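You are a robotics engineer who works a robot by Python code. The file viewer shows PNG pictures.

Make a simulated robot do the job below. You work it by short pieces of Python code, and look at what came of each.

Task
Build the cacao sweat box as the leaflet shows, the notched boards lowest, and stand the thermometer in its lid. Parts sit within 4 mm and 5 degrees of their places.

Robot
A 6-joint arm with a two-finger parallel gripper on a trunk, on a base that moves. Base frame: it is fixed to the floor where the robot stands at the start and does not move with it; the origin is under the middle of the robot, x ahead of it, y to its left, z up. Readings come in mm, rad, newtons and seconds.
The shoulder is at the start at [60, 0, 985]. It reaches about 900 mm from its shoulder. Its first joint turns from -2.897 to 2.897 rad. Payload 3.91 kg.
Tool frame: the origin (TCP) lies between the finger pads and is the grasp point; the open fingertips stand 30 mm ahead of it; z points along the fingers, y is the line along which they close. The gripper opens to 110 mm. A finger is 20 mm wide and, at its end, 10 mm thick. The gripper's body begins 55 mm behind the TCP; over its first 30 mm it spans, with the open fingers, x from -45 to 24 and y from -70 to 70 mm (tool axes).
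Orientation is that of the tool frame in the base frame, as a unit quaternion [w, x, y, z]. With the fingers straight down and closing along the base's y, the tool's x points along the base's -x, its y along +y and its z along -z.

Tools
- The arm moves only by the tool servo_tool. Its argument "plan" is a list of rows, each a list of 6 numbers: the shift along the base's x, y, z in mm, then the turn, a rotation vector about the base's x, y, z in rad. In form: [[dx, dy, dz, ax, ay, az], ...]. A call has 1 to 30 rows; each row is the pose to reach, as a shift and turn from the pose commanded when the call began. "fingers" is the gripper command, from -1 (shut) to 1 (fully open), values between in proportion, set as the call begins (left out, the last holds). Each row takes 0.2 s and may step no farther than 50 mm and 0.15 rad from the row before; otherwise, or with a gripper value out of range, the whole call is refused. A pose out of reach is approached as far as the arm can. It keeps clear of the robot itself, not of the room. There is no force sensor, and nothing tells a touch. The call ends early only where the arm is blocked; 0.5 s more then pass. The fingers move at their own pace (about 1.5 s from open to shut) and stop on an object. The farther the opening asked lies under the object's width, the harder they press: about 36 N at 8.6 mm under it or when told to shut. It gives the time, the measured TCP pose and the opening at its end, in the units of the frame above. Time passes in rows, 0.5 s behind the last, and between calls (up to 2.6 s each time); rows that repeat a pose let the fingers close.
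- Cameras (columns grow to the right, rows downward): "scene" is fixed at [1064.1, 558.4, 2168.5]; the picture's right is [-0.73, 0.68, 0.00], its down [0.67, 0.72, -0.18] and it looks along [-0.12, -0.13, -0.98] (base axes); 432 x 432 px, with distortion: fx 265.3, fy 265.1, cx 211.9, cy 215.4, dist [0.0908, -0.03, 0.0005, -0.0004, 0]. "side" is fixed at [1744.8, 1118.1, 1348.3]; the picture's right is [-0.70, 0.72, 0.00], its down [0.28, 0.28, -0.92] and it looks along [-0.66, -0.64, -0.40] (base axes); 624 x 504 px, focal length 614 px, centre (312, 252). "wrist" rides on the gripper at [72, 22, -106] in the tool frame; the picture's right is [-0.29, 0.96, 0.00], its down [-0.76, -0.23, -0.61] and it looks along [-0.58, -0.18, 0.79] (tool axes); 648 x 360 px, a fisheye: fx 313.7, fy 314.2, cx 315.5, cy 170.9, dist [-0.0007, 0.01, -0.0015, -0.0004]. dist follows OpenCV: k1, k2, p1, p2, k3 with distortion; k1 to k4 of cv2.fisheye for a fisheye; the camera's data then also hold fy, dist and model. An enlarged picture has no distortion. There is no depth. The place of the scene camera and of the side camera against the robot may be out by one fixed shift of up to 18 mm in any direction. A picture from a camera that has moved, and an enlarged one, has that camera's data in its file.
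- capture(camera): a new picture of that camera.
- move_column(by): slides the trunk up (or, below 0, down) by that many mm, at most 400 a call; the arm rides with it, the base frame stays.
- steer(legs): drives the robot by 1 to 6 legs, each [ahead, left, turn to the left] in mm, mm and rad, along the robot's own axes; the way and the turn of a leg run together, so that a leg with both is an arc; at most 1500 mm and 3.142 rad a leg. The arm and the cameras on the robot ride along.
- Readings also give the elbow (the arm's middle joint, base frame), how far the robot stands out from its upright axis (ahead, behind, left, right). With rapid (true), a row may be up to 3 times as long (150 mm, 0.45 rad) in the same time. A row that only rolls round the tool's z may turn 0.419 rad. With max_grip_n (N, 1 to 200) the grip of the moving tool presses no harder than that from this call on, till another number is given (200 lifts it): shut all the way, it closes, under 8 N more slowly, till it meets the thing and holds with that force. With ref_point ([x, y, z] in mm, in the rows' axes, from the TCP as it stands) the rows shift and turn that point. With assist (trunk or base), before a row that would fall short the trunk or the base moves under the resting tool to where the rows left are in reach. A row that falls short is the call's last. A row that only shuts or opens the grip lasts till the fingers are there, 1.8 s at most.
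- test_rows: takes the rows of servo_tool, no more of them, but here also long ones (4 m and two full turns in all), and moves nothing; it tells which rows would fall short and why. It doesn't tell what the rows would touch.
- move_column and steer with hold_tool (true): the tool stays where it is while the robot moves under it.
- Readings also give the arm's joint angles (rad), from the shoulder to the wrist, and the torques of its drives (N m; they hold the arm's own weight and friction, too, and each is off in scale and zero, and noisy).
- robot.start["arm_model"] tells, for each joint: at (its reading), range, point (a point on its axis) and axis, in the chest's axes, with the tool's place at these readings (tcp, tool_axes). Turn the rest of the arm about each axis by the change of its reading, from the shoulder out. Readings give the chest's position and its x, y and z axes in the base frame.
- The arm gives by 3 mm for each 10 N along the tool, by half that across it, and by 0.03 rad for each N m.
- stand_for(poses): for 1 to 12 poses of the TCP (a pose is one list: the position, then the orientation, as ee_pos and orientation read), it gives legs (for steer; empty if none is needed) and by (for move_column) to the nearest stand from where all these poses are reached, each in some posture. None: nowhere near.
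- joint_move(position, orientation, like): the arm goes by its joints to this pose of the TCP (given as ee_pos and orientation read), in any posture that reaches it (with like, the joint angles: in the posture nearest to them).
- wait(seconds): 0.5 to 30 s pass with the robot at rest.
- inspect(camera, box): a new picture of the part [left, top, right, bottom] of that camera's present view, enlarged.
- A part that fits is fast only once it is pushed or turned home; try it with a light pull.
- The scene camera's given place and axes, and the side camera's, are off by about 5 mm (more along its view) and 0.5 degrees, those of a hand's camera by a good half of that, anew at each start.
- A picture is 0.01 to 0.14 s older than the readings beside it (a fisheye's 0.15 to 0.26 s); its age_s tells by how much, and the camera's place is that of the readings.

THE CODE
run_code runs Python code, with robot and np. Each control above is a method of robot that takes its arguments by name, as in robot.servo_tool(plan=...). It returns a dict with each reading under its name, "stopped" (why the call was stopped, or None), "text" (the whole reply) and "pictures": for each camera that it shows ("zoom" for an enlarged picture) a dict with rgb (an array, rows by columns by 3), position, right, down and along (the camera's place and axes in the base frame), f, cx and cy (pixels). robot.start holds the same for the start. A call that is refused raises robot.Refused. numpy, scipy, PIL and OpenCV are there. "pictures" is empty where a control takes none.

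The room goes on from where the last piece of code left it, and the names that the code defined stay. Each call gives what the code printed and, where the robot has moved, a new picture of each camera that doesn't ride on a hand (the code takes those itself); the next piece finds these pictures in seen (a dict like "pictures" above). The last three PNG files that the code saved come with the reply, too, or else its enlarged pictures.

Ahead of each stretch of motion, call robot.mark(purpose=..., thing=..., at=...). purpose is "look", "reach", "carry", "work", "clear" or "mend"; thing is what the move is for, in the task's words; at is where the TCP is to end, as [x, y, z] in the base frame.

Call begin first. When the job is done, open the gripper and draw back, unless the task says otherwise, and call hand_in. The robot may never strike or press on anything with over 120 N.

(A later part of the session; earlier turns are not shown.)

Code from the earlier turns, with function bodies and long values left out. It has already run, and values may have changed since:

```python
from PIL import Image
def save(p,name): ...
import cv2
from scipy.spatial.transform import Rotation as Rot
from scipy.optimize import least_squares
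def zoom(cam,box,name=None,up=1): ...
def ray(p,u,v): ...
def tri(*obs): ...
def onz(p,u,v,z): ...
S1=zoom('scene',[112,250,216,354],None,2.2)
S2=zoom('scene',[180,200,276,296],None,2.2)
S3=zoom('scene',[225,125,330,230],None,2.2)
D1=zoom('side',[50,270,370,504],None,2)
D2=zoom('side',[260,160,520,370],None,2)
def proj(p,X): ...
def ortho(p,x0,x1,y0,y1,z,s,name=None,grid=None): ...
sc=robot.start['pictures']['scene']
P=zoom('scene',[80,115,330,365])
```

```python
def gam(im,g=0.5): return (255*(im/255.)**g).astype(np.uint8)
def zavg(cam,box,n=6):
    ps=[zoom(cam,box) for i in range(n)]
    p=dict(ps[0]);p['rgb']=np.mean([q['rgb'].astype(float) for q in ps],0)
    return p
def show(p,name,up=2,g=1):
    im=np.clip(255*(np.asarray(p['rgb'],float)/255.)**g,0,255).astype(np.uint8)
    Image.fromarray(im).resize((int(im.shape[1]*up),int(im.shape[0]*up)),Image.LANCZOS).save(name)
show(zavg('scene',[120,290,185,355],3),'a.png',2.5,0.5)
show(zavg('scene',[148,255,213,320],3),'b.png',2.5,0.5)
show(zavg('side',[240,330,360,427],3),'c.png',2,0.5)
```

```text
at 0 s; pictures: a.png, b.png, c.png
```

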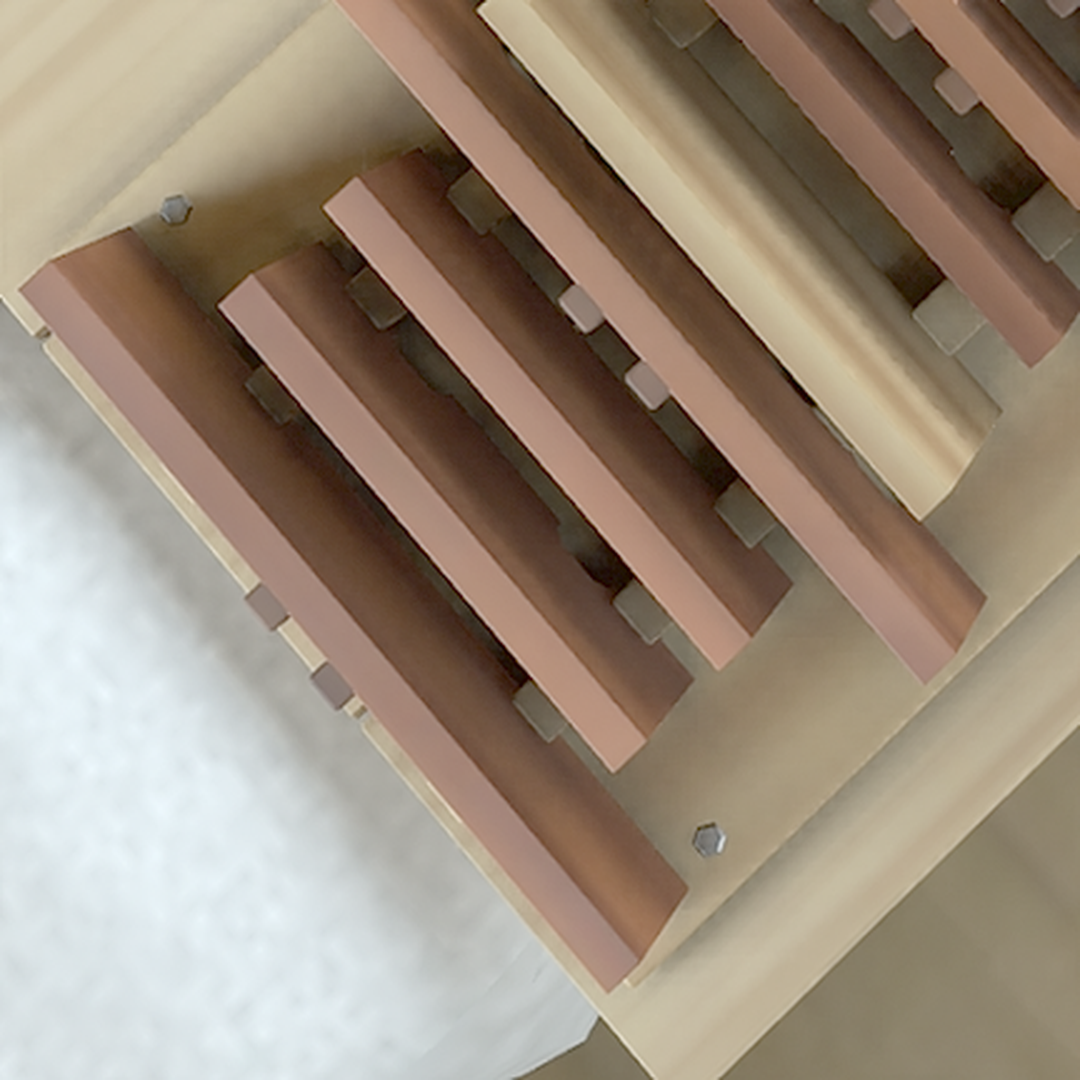

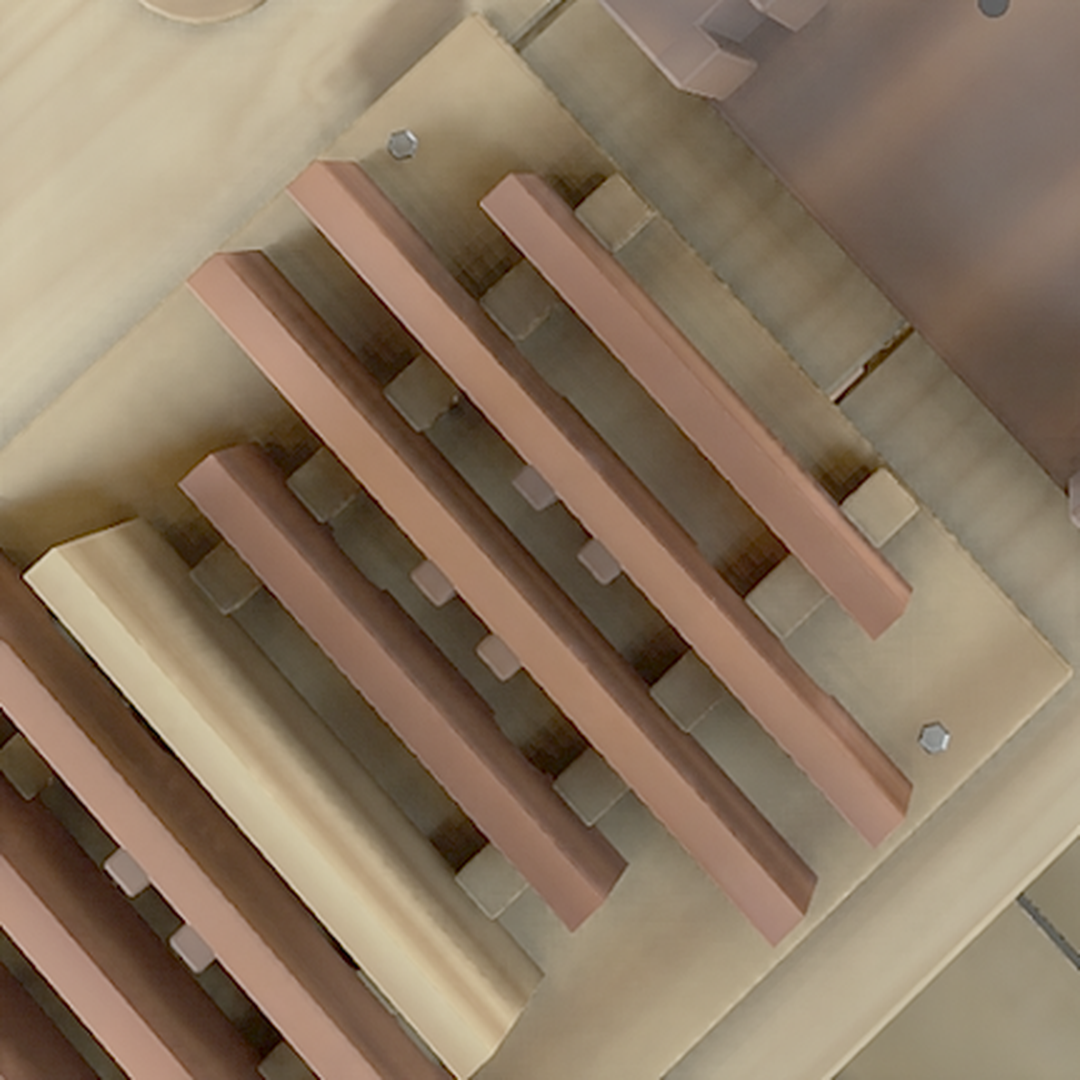

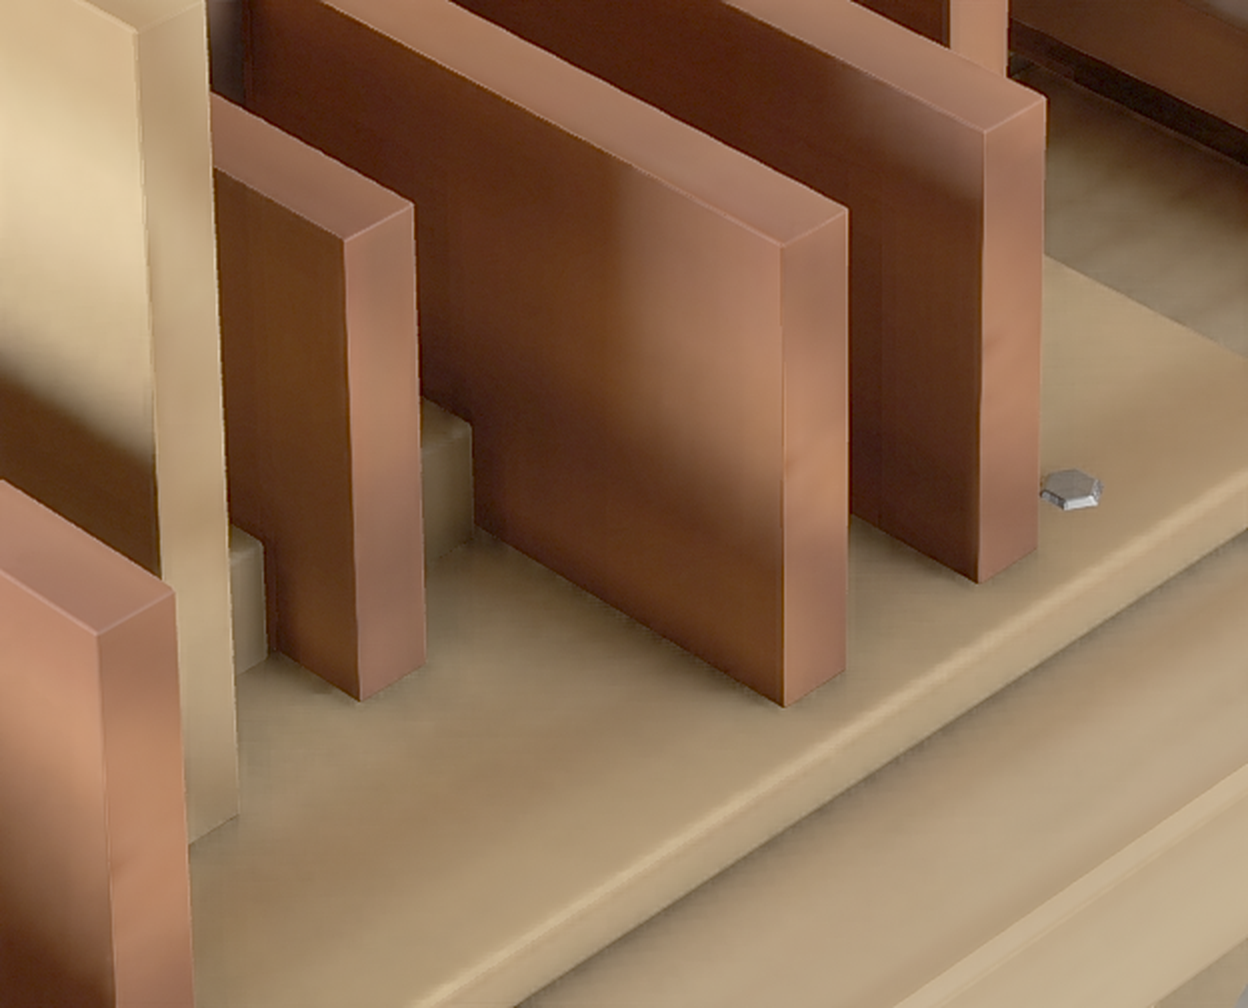

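```python
sd=robot.start['pictures']['side']
def zat(cam,X,w=None):
    p0=sc if cam=='scene' else sd
    u,v=proj(p0,X)
    if cam=='scene':
        w=w or 72;box=[u-w/2,v-w/2,u+w/2,v+w/2]
    else:
        w=w or 104;h=w*504/624;box=[u-w/2,v-h/2,u+w/2,v+h/2]
    return zoom(cam,box)
ims=[]
for X in [(1102,645,1012),(832,645,1012),(1102,455,1012),(832,455,1012)]:
    p=zat('scene',X,40); print(p['f'],p['cx'],p['cy'])
    ims.append(ortho(p,X[0]-40,X[0]+40,X[1]-40,X[1]+40,1012,6,None,10))
Image.fromarray(gam(np.vstack([np.hstack([ims[1],ims[0]]),np.hstack([ims[3],ims[2]])]),0.7)).save('a.png')
ims=[]
for X in [(1102,645,1012),(832,645,1012),(1102,455,1012),(832,455,1012)]:
    p=zat('side',X,60)
    ims.append(ortho(p,X[0]-40,X[0]+40,X[1]-40,X[1]+40,1012,6,None,10))
Image.fromarray(gam(np.vstack([np.hstack([ims[1],ims[0]]),np.hstack([ims[3],ims[2]])]),0.7)).save('b.png')
show(zat('side',(832,455,1000),60),'c.png',1.6,0.7)
```

```text
2876.9 135.1 -544.2
2871.3 -352.4 -70.9
2876.9 462.3 -186.1
2865.7 -24.1 266.9
at 0 s; pictures: a.png, b.png, c.png
```

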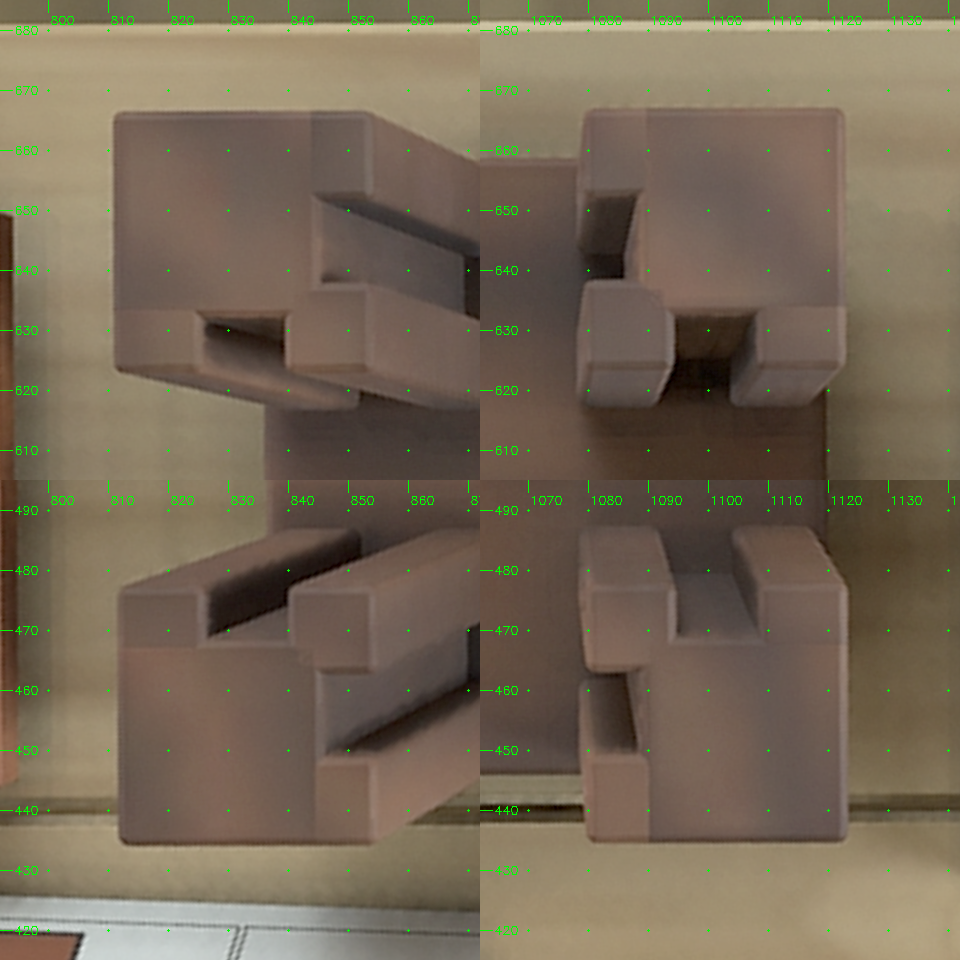

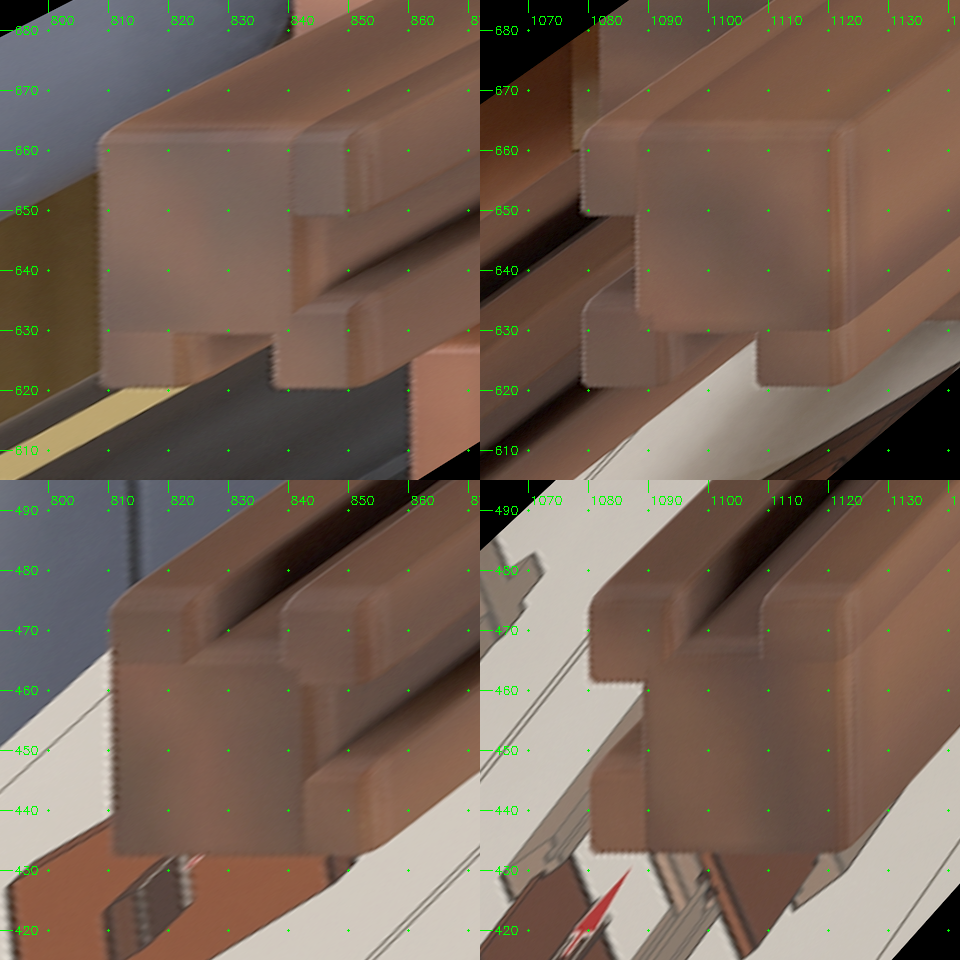

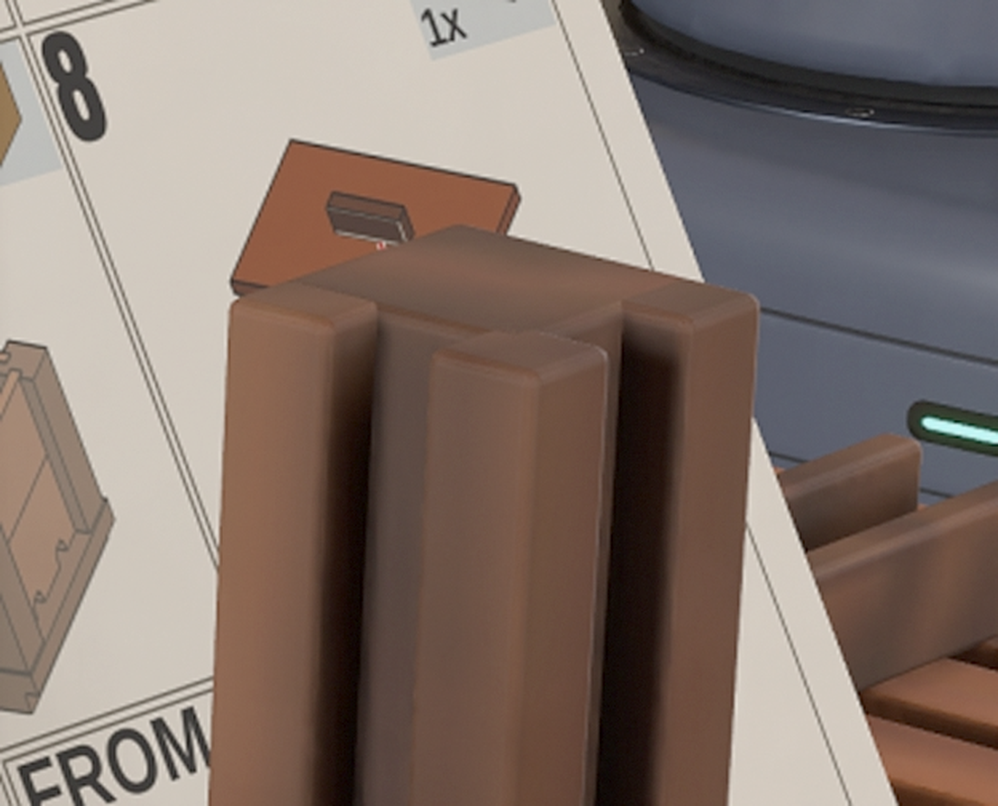

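```python
G1=zoom('side',[350,0,454,84],'a.png',2)
G2=zoom('scene',[232,14,292,74],'b.png',2.5)
tcp=np.array(robot.start['ee_pos'])
for s in (-1,1):
    for dx in(-10,10):
        X=tcp+[dx,s*55,-30]
        print(s,dx,proj(G1,X),proj(G2,X))
G3=zoom('side',[400,185,504,269],'c.png',2)
```

```text
-1 -10 [297.03 688.42] [264.44 461.82]
-1 10 [243.41 694.83] [203.87 512.05]
1 -10 [674.74 723.95] [594.13 760.31]
1 10 [621.84 730.91] [533.5  811.83]
at 0 s; pictures: a.png, b.png, c.png
```

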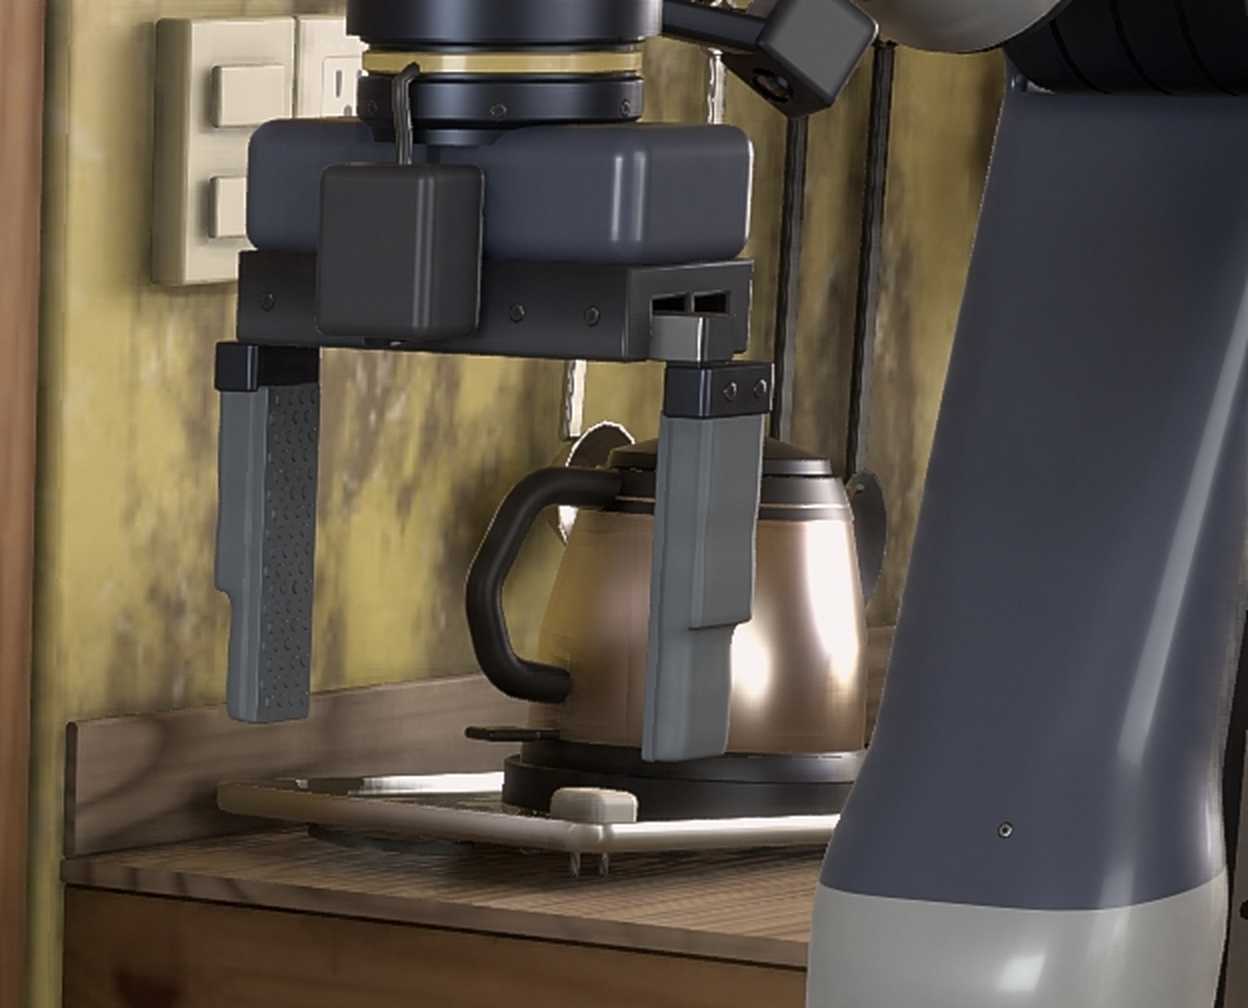

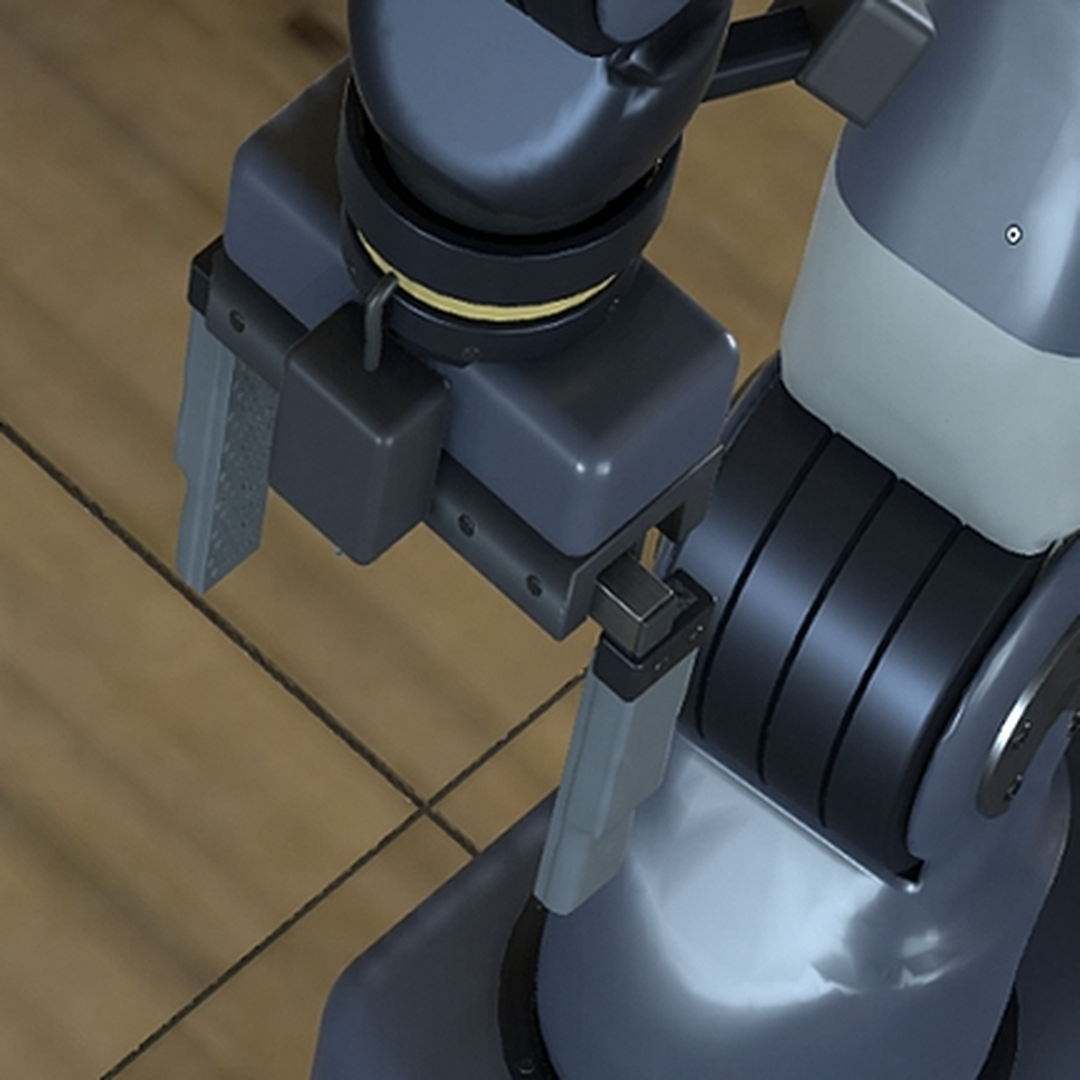

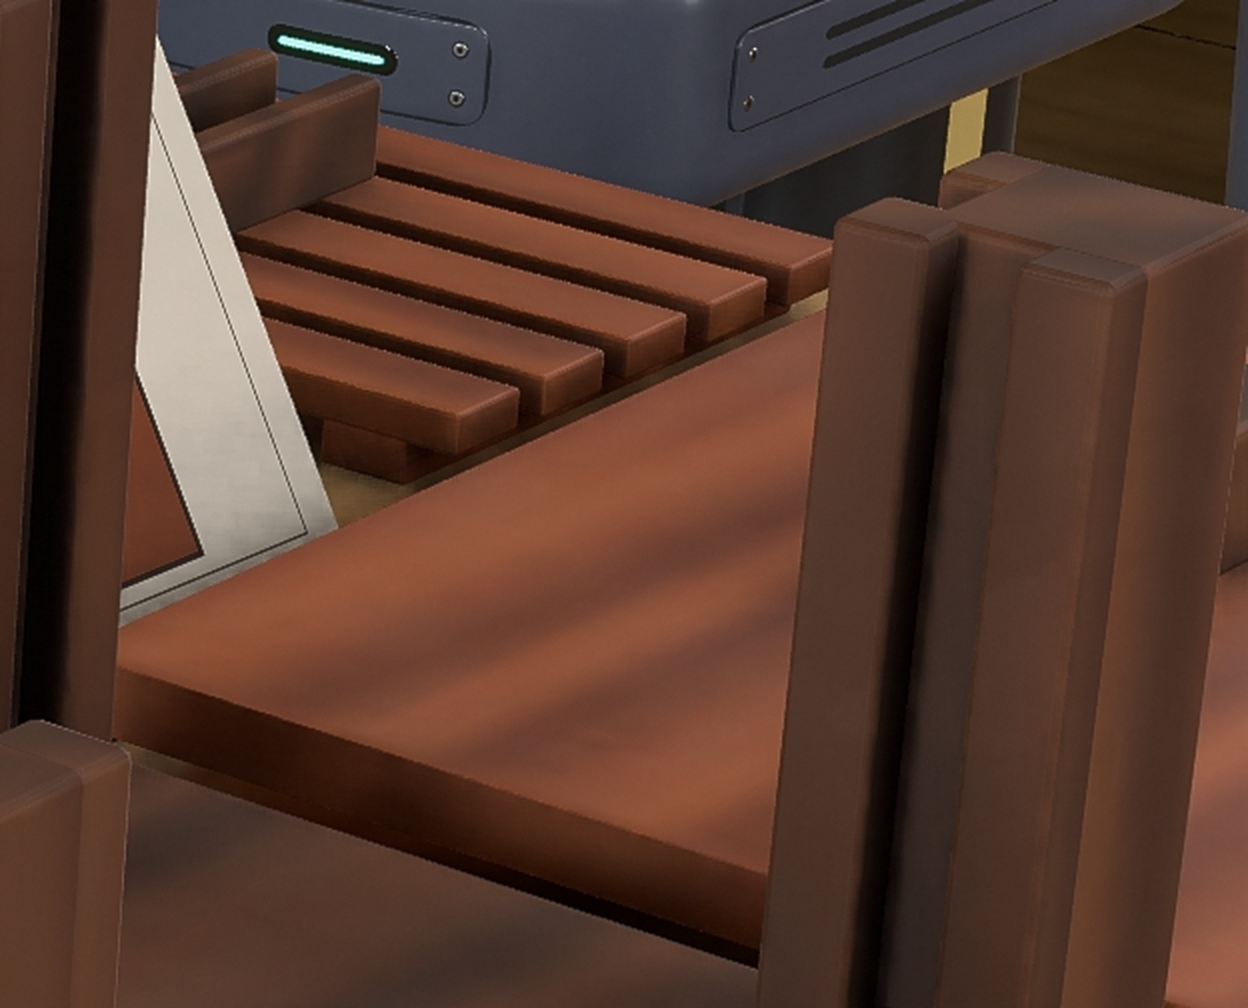

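```python
for a,b,X in [((254,722),(203,594),tcp+[10,-55,-30]),((308,716),(260,546),tcp+[-10,-55,-30]),((643,759),(535,897),tcp+[10,55,-30])]:
    x,e=tri((G1,*a),(G2,*b));print(x,e,x-X)
G4=zoom('scene',[228,128,288,188],'a.png',2.5)
p=robot.inspect(camera='wrist',box=[415,30,560,150]);print(p['text']);W1=p['pictures']['zoom'];show(W1,'b.png',2)
print({k:v for k,v in W1.items() if k!='rgb'})
w=robot.capture(camera='wrist')['pictures']['wrist'];print({k:v for k,v in w.items() if k!='rgb'})
```

```text
[ 347.65  -13.31 1160.11] [0.1, 0.1] [12.55 13.49 -4.19]
[ 328.41  -13.18 1160.02] [0.5, 0.5] [13.31 13.62 -4.28]
[ 347.55   97.95 1160.31] [0.5, 0.5] [12.45 14.75 -3.99]
2.75 times; it has an f, cx and cy of its own
{'position': array([ 252.8,   50.7, 1301.9]), 'right': array([ 0.29,  0.96, -0.  ]), 'down': array([ 0.76, -0.23,  0.61]), 'along': array([ 0.58, -0.18, -0.79]), 'f': 861.8, 'cx': -283.5, 'cy': 621.4, 'age_s': 0.185}
{'position': array([ 252.8,   50.7, 1301.9]), 'right': array([ 0.29,  0.96, -0.  ]), 'down': array([ 0.76, -0.23,  0.61]), 'along': array([ 0.58, -0.18, -0.79]), 'f': 313.7, 'cx': 315.5, 'cy': 170.9, 'fy': 314.2, 'dist': array([-0.  ,  0.01, -0.  , -0.  ]), 'model': 'fisheye', 'age_s': 0.185}
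at 0 s; pictures: a.png, b.png
```

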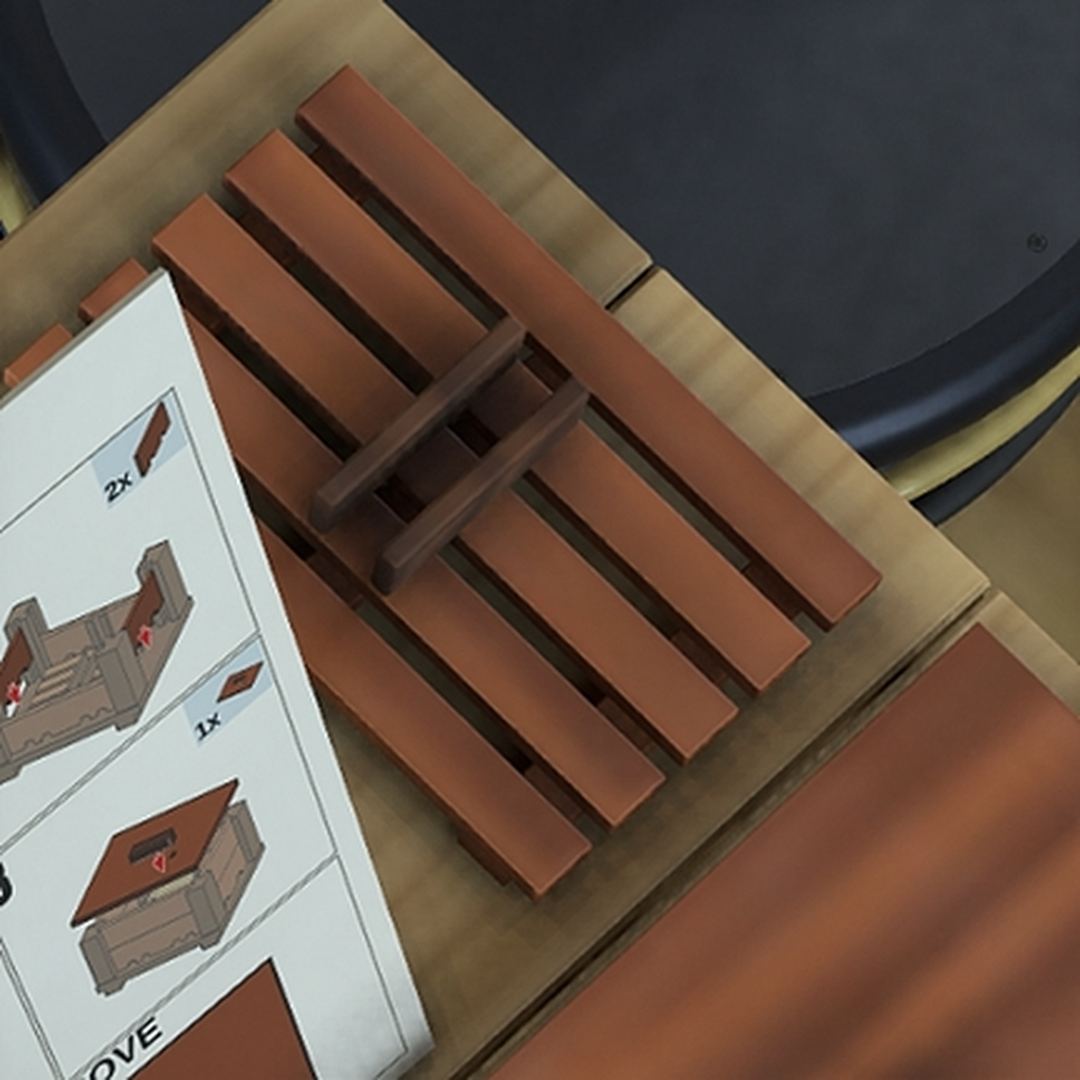

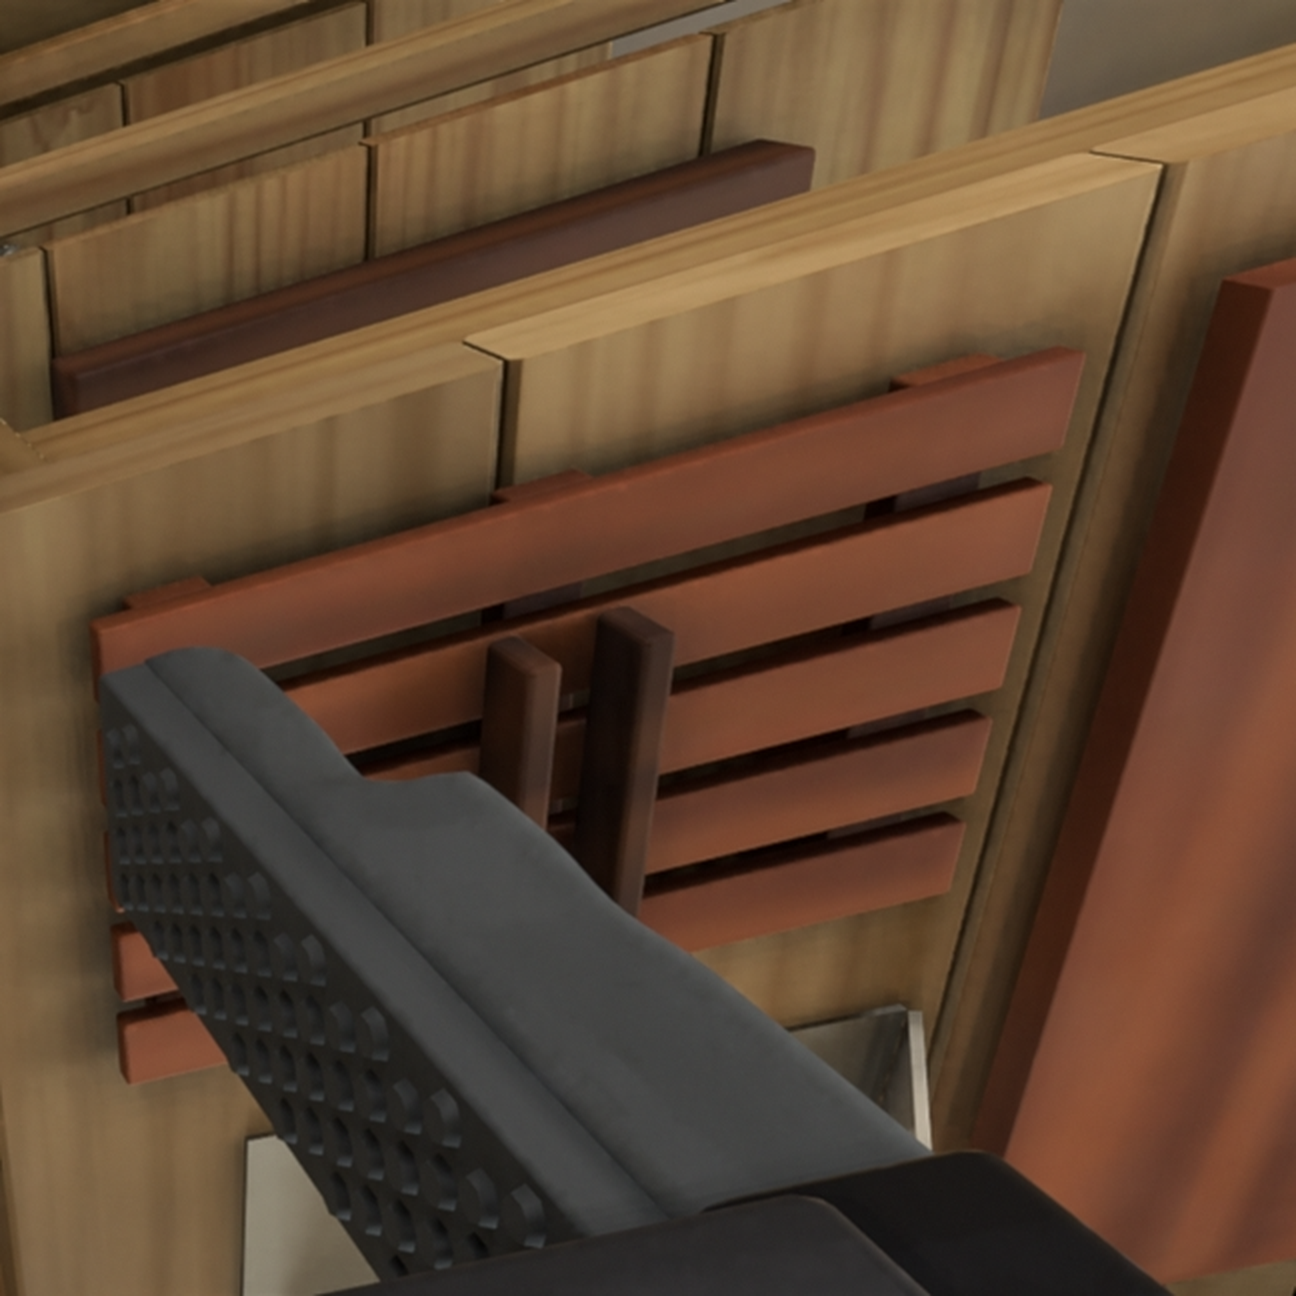

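```python
W1u=dict(W1);W1u['cam']='wrist'
for k in('f','cx','cy'):W1u[k]=W1[k]*2
CAL={'scene':np.zeros(6),'side':np.zeros(6),'wrist':np.zeros(6)}
def cor(p,cal=None):
    c=(cal or CAL)[p['cam']];q=dict(p)
    R=np.stack([p['right'],p['down'],p['along']],1).astype(float)
    U,_,Vt=np.linalg.svd(R);R=U@Vt
    if p['cam']=='wrist':
        q['position']=np.array(p['position'])+R@c[:3];R=R@Rot.from_rotvec(c[3:]*1e-3).as_matrix()
    else:
        q['position']=np.array(p['position'])+c[:3];R=Rot.from_rotvec(c[3:]*1e-3).as_matrix()@R
    q['right'],q['down'],q['along']=R.T
    return q
PTS=[]
def addpt(name,obs,known=None,sk=0.8): PTS.append(dict(name=name,obs=obs,known=known,sk=sk))
for i,(a,b) in enumerate([((276,543),(396,637)),((350,472),(487,593)),((551,508),(764,607)),((624,438),(842,564))]): addpt('hole%d'%i,[(S2,a),(D2,b)])
for i,(a,b) in enumerate([((412,908),(463,742)),((88,523),(55,408)),((581,648),(793,340)),((339,368),(476,168)),((808,403),(1098,296)),((591,162),(805,161)),((464,825),(543,888)),((842,458),(1142,513))]): addpt('b%d'%i,[(S1,a),(D1,b)])
for i,(a,b,X) in enumerate([((254,722),(203,594),tcp+[10,-55,-30]),((308,716),(260,546),tcp+[-10,-55,-30]),((643,759),(535,897),tcp+[10,55,-30])]): addpt('f%d'%i,[(G1,a),(G2,b)],X)
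addpt('g5b',[(G3,(458,419)),(G4,(536,894)),(W1u,(950,890))])
addpt('g5a',[(G3,(519,391)),(G4,(590,846)),(W1u,(965,822))])
addpt('g4b',[(G3,(545,379)),(G4,(611,824)),(W1u,(975,789))])
addpt('g3b',[(G3,(627,343)),(G4,(684,757)),(W1u,(1003,684))])
addpt('g2b',[(G3,(709,306)),(G4,(758,691)),(W1u,(1032,570))])
addpt('g1b',[(G3,(790,270)),(G4,(830,624)),(W1u,(1064,446))])
addpt('g1a',[(G4,(881,577)),(W1u,(1085,353))])
addpt('g1c',[(G4,(349,64)),(W1u,(95,629))])
addpt('g5d',[(G4,(5,375)),(W1u,(127,1084))])
addpt('rib',[(G3,(379,81)),(G4,(589,394)),(W1u,(674,636))])
addpt('lid',[(G4,(980,624)),(W1u,(1273,291))])
def bundle(verbose=True):
    X0=[tri(*[(cor(p),*uv) for p,uv in P['obs']])[0] if len(P['obs'])>1 else P['known'] for P in PTS]
    def unpack(x): return {'scene':x[0:6],'side':x[6:12],'wrist':x[12:18]},x[18:21],x[21:].reshape(-1,3)
    def res(x):
        cal,sh,X=unpack(x);r=[]
        for k in('scene','side'): r+=list((cal[k][:3]-sh)/4)+list(cal[k][3:]/6)
        r+=list(cal['wrist'][:3]/2)+list(cal['wrist'][3:]/4)+list(sh/12)
        for P,Y in zip(PTS,X):
            for p,uv in P['obs']:
                q=cor(p,cal);d=np.linalg.norm(Y-q['position'])
                r+=list((proj(q,Y)-uv)*d/q['f']/(0.7 if p['cam']=='wrist' else 0.4))
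            if P['known'] is not None: r+=list((Y-P['known'])/P['sk'])
        return np.array(r)
    s=least_squares(res,np.concatenate([CAL['scene'],CAL['side'],CAL['wrist'],np.zeros(3),np.ravel(X0)]),loss='soft_l1',f_scale=2)
    cal,sh,X=unpack(s.x);CAL.update(cal)
    print(cal,sh)
    if verbose:
        for P,Y in zip(PTS,X): print(P['name'],Y,[ (proj(cor(p),Y)-uv).round(1) for p,uv in P['obs']], '' if P['known'] is None else Y-P['known'])
bundle()
```

```text
{'scene': array([ -6.58, -11.42,   7.78,  -0.29,   2.14,  -1.22]), 'side': array([-11.03,  -7.08,   7.03,  -0.26,  -1.75,   2.47]), 'wrist': array([ 1.1 ,  0.48,  3.66, -2.07, -3.64,  1.66])} [-8.32 -8.74  7.03]
hole0 [1037.56  499.95  879.56] [array([-0., -0.]), array([0.1, 0. ])] 
hole1 [987.63 499.58 878.99] [array([0.1, 0. ]), array([-0.1, -0. ])] 
hole2 [928.16 579.34 879.86] [array([-0.1, -0. ]), array([ 0.2, -0. ])] 
hole3 [878.41 579.23 879.75] [array([-0.4, -0.1]), array([ 0.5, -0. ])] 
b0 [1473.16  645.66  924.56] [array([-0.7,  0. ]), array([1.3, 0.2])] 
b1 [1473.89  405.57  922.82] [array([-0.1,  0. ]), array([0.2, 0. ])] 
b2 [1325.89  611.02  971.44] [array([0.4, 0. ]), array([-0.6, -0.1])] 
b3 [1326.04  438.21  970.05] [array([ 0.2, -0. ]), array([-0.3, -0.1])] 
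b4 [1178.88  604.55  923.97] [array([0.1, 0. ]), array([-0.2, -0. ])] 
b5 [1179.32  444.44  922.23] [array([0.1, 0. ]), array([-0.1, -0. ])] 
b6 [1450.94  640.04  855.53] [array([ 0.6, -0. ]), array([-1.1, -0.1])] 
b7 [1191.74  639.63  854.26] [array([-0.8, -0.1]), array([1.2, 0. ])] 
f0 [ 334.85  -27.28 1164.43] [array([ 1.5, -0.3]), array([-1. ,  0.3])] [-0.25 -0.48  0.13]
f1 [ 315.38  -27.29 1164.25] [array([ 0. , -0.1]), array([0.4, 0.1])] [ 0.28 -0.49 -0.05]
f2 [ 334.74   84.28 1164.49] [array([-1.1,  0.4]), array([ 0.2, -0.2])] [-0.36  1.08  0.19]
g5b [581.74 388.01 859.98] [array([-2., -0.]), array([1.5, 0.3]), array([-0.2,  0.1])] 
g5a [560.55 387.96 859.98] [array([-1.5,  0.5]), array([-0.2, -0.3]), array([ 1.7, -0.9])] 
g4b [551.23 387.86 860.08] [array([-1.1,  0.1]), array([1.6, 0.2]), array([-0.6,  0.8])] 
g3b [521.79 387.97 860.12] [array([ 0.4, -0.8]), array([1.2, 0.5]), array([-2.2,  1. ])] 
g2b [492.17 388.24 860.29] [array([ 1.1, -0.3]), array([0.4, 0. ]), array([-1.3,  1. ])] 
g1b [462.43 388.35 860.48] [array([ 0.2, -0.3]), array([1. , 0.2]), array([-1.4,  1. ])] 
g1a [441.48 388.17 860.4 ] [array([ 0.2, -0. ]), array([-0.2,  0.2])] 
g1c [440.27 167.83 857.88] [array([-0., -0.]), array([ 0., -0.])] 
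g5d [582.27 168.46 856.7 ] [array([-1.1, -0.4]), array([ 2.3, -1.9])] 
rib [472.83 294.3  881.64] [array([0.6, 0.9]), array([-0.7, -0.8]), array([1.3, 0.4])] 
lid [435.64 418.03 869.01] [array([-2.8,  0.1]), array([ 1.7, -2.1])]
at 0 s; pictures: none, as the robot has not moved
```

```python
from scipy.ndimage import map_coordinates, gaussian_filter1d
PR=dict(fx=957.5,fy=539.3,fz=879.5,fyaw=0,frx=0,fry=0,FA=155.5,FB=115.5,PW=42.5,GW=14,GD=9.5,PH=137,FT=14,FO=1,
        BH=68,BT=12,LL=240,LS=160,DL=172,DH=116,DT=10,RW=8,RG=14,RD=8,RZ=1,
        gx=511.2,gy=278,gz=860,gyaw=0,grx=0,gry=0,GL=220,GB=140,SW=22,ST=8,HL=84,HH=22,HT=8,HG=16,
        lx=593,ly=533,lz=869,lyaw=0,lrx=0,lry=0,LA=156,LB=116,LT=12,KL=100,KW=20,KH=25)
KIND='S L L S D L S S L'.split()
for i in range(9):
    PR.update({f'b{i}x':1173+36.8*i,f'b{i}y':525,f'b{i}z':855,f'b{i}yaw':np.pi/2*1000,f'b{i}rx':0,f'b{i}ry':0})
for c in CAL:
    for j in range(6): PR[f'{c}{j}']=CAL[c][j]
def calof(P): return {c:np.array([P[f'{c}{j}'] for j in range(6)]) for c in('scene','side','wrist')}
def bx(x0,x1,y0,y1,z0,z1): return [min(x0,x1),min(y0,y1),min(z0,z1),max(x0,x1),max(y0,y1),max(z0,z1)]
def boxes(o,P):
    B=[]
    if o=='f':
        A,Bb,W,g,d,H=[P[k] for k in('FA','FB','PW','GW','GD','PH')];l=(W-g)/2
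        for sx in(-1,1):
            for sy in(-1,1):
                B+=[bx(sx*A,sx*(A-W+d),sy*Bb,sy*(Bb-W+d),0,H),bx(sx*A,sx*(A-W),sy*Bb,sy*(Bb-l),0,H),bx(sx*A,sx*(A-l),sy*Bb,sy*(Bb-W),0,H),bx(sx*(A-W),sx*(A-W+l),sy*(Bb-W),sy*(Bb-W+l),0,H)]
        B.append(bx(-A-P['FO'],A+P['FO'],-Bb-P['FO'],Bb+P['FO'],-P['FT'],0))
    elif o[0]=='b':
        k=KIND[int(o[1])]
        if k=='D': B=[bx(-P['DL']/2,P['DL']/2,-P['DT']/2,P['DT']/2,0,P['DH'])]
        else:
            L=P['LL'] if k=='L' else P['LS'];t=P['BT']/2
            B=[bx(-L/2,L/2,-t,t,0,P['BH'])]
            if k=='L':
                for s in(-1,1): B.append(bx(s*P['RG']/2,s*(P['RG']/2+P['RW']),-t,-t-P['RD'],P['RZ'],P['BH']-P['RZ']))
    elif o=='g':
        for j in range(5):
            c=(j-2)*(P['GB']-P['SW'])/4;B.append(bx(c-P['SW']/2,c+P['SW']/2,-P['GL']/2,P['GL']/2,-P['ST'],0))
        for s in(-1,1): B.append(bx(-P['HL']/2,P['HL']/2,s*P['HG']/2,s*(P['HG']/2+P['HT']),0,P['HH']))
    elif o=='l':
        B=[bx(-P['LA'],P['LA'],-P['LB'],P['LB'],-P['LT'],0),bx(-P['KL']/2,P['KL']/2,-P['KW']/2,P['KW']/2,0,P['KH'])]
    return np.array(B,float)
def pose(o,P):
    R=Rot.from_rotvec([P[o+'rx']*1e-3,P[o+'ry']*1e-3,0]).as_matrix()@Rot.from_rotvec([0,0,P[o+'yaw']*1e-3]).as_matrix()
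    return R,np.array([P[o+'x'],P[o+'y'],P[o+'z']])
def rad(o,bi):
    if o=='f': return np.full(len(bi),1.2)
    if o=='g': return np.where(bi>4,1.2,0.8)
    if o=='l': return np.where(bi>0,1.5,0.2)
    return np.where(bi>0,1.0,0.2)
OBJ=['f','g','l']+[f'b{i}' for i in range(9)]
EXTRA=[]  # other occluders: (R,t,boxes)
def occl(X,C,P,objs=None,ex=None):
    hid=np.zeros(len(X),bool)
    L=[(*pose(o,P),boxes(o,P)) for o in (objs or OBJ)]+EXTRA+(ex or [])
    for R,t,B in L:
        x=(X-t)@R;c=(C-t)@R;d=c-x;d[np.abs(d)<1e-9]=1e-9
        for b in B:
            t0=(b[:3]-x)/d;t1=(b[3:]-x)/d
            lo=np.minimum(t0,t1).max(1);hi=np.maximum(t0,t1).min(1)
            hid|=(hi>np.maximum(lo,0))&(lo<1)
    return hid
def inside(x,B): return ((x[:,None,:]>B[None,:,:3])&(x[:,None,:]<B[None,:,3:])).all(2).any(1)
def samples(o,p,P,step=3,marg=2.0):
    q=cor(p,calof(P));R,t=pose(o,P);B=boxes(o,P);c=(q['position']-t)@R
    bi=[];W=[];AX=[];N=[]
    for i,b in enumerate(B):
        for ax in range(3):
            L=b[3+ax]-b[ax];n=max(1,int((L-2*marg)/step));ts=(marg+(np.arange(n)+.5)/n*(L-2*marg))/L
            a1,a2=[a for a in range(3) if a!=ax]
            for s1 in(0,1):
                for s2 in(0,1):
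                    w=np.zeros((n,3));w[:,ax]=ts;w[:,a1]=s1;w[:,a2]=s2
                    nn=np.zeros((n,2,3));nn[:,0,a1]=2*s1-1;nn[:,1,a2]=2*s2-1
                    bi+=[i]*n;W.append(w);AX+=[ax]*n;N.append(nn)
    bi=np.array(bi);W=np.vstack(W);E=np.eye(3)[AX];N=np.vstack(N)
    x=B[bi,:3]*(1-W)+B[bi,3:]*W;n1=N[:,0];n2=N[:,1]
    ok=~inside(x+.4*(n1-n2),B)&~inside(x+.4*(n2-n1),B)&~inside(x+.4*(n1+n2),B)
    v=c-x;v/=np.linalg.norm(v,axis=1)[:,None];v1=(v*n1).sum(1);v2=(v*n2).sum(1)
    ok&=(v1>0)|(v2>0);sil=(v1>0)!=(v2>0)
    m=np.cross(E,v);m/=np.linalg.norm(m,axis=1)[:,None];m*=np.sign((m*(n1+n2)).sum(1))[:,None]
    r=rad(o,bi)[:,None]
    off=np.where(sil[:,None],r*(m-n1-n2),-r*0.293*(n1+n2))
    X=(x+.15*(n1+n2))@R.T+t
    ok[ok]=~occl(X[ok],q['position'],P)
    # also clear of nearby occluding borders
    Xs=(x+.15*(n1+n2)+m*1.0*sil[:,None])@R.T+t
    ok[ok]=~occl(Xs[ok],q['position'],P)
    uv=proj(q,X);H,Wd=p['rgb'].shape[:2];ok&=(uv[:,0]>8)&(uv[:,0]<Wd-8)&(uv[:,1]>8)&(uv[:,1]<H-8)&((X-q['position'])@q['along']>20)
    return dict(o=o,p=p,bi=bi[ok],W=W[ok],off=off[ok],E=E[ok],sil=sil[ok])
def spts(S,P,cache=None):
    o=S['o']
    if cache is not None and o in cache: R,t,B=cache[o]
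    else:
        R,t=pose(o,P);B=boxes(o,P)
        if cache is not None: cache[o]=(R,t,B)
    return (B[S['bi'],:3]*(1-S['W'])+B[S['bi'],3:]*S['W']+S['off'])@R.T+t,R
def sub(S,k): return {a:(b[k] if isinstance(b,np.ndarray) else b) for a,b in S.items()}
def measure(S,P,rng=2.0,thr=2.5):
    p=S['p'];q=cor(p,calof(P));X,R=spts(S,P)
    if len(X)==0: return None
    uv=proj(q,X);tg=proj(q,X+S['E']@R.T*.5)-uv;tg/=np.linalg.norm(tg,axis=1)[:,None];nr=np.stack([-tg[:,1],tg[:,0]],1)
    sc_=np.linalg.norm(X-q['position'],axis=1)/q['f']
    K=max(2.5,rng/np.median(sc_));s=np.arange(-K-1,K+1.01,.25)
    if '_g' not in p: p['_g']=255*(np.asarray(p['rgb'],float)/255)**0.7
    prof=np.zeros((len(X),len(s),3))
    for a in(-2,-1,0,1,2):
        c=uv[:,None,:]+s[None,:,None]*nr[:,None,:]+a*tg[:,None,:]-.5
        for ch in range(3): prof[...,ch]+=map_coordinates(p['_g'][...,ch],[c[...,1],c[...,0]],order=1,mode='nearest')/5
    g=np.linalg.norm(gaussian_filter1d(prof,3,axis=1,order=1,mode='nearest'),axis=2)*4
    gw=g*np.exp(-.5*(s/(K*.9))**2);j=gw.argmax(1);ii=np.arange(len(X))
    for _ in range(4):
        j=np.clip(j,1,len(s)-2);j=j+np.where(g[ii,j+1]>g[ii,j],1,np.where(g[ii,j-1]>g[ii,j],-1,0))
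    ok=(j>3)&(j<len(s)-4);j=np.clip(j,1,len(s)-2)
    a,b,c=g[ii,j-1],g[ii,j],g[ii,j+1];ds=np.clip(.5*(a-c)/np.minimum(a-2*b+c,-1e-9),-1,1)*.25
    ok&=b>thr
    T=dict(S);T.update(m=uv+nr*(s[j]+ds)[:,None],nr=nr,sc=sc_,w=np.clip(b/12,0.3,1)*np.where(S['sil'],1,.6)*(0.6 if p['cam']=='scene' else 1))
    return sub(T,ok)
def eres(SS,P,w=True):
    cal=calof(P);cache={};qc={};r=[]
    for S in SS:
        k=id(S['p'])
        if k not in qc: qc[k]=cor(S['p'],cal)
        X,_=spts(S,P,cache);e=((proj(qc[k],X)-S['m'])*S['nr']).sum(1)*S['sc']
        r.append(e*S['w'] if w else e)
    return np.concatenate(r)
def efit(pairs,free,rngs=(3,1.5,1.0),extra=None,step=3,filt=None,prior=5.,quiet=False):
    global PR
    for rng in rngs:
        SS=[samples(o,p,PR,step) for o,p in pairs]
        if filt: SS=[sub(S,filt(S,spts(S,PR)[0])) for S in SS]
        SS=[S for S in [measure(S,PR,rng) for S in SS] if S is not None and len(S['bi'])]
        x0=np.array([PR[k] for k in free],float)
        sg=np.array([prior*(6 if k[-3:]=='yaw' or k[-2:] in('rx','ry') else 1) for k in free])
        def f(x):
            P=dict(PR);P.update(zip(free,x));e=eres(SS,P)/0.25
            c=max(rng*1.0,1.);e=np.sign(e)*c*np.sqrt(np.log1p((e/c)**2))*0.5
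            return np.concatenate([e,(x-x0)/sg]+([extra(P)] if extra else []))
        s=least_squares(f,x0,max_nfev=25,diff_step=None,x_scale=1.0);PR.update(zip(free,s.x))
    e=eres(SS,PR,False);sd_=np.sqrt(np.diag(np.linalg.inv(s.jac.T@s.jac)))
    if not quiet:
        print('n',len(e),'mad %.2f'%np.median(abs(e)));print(' '.join('%s=%.2f(%.2f)'%(k,PR[k],v) for k,v in zip(free,sd_)))
    CAL.update(calof(PR))
    return SS
def overlay(p,objs,name=None,up=2,g=0.7,SS=None):
    im=np.clip(255*(np.asarray(p['rgb'],float)/255.)**g,0,255).astype(np.uint8)
    im=cv2.resize(im,None,fx=up,fy=up,interpolation=cv2.INTER_CUBIC);q=cor(p,calof(PR))
    for o in objs:
        S=samples(o,p,PR,2,0.5)
        if len(S['bi']):
            for u,v in proj(q,spts(S,PR)[0])*up: cv2.circle(im,(int((u-.5)*8),int((v-.5)*8)),6,(0,255,0),-1,cv2.LINE_AA,3)
    if name: Image.fromarray(im).save(name)
    return im
overlay(S1,OBJ,'a.png',1);overlay(D2,OBJ,'b.png',1);overlay(S3,OBJ,'c.png',1);
```

```text
at 0 s; pictures: a.png, b.png, c.png
```

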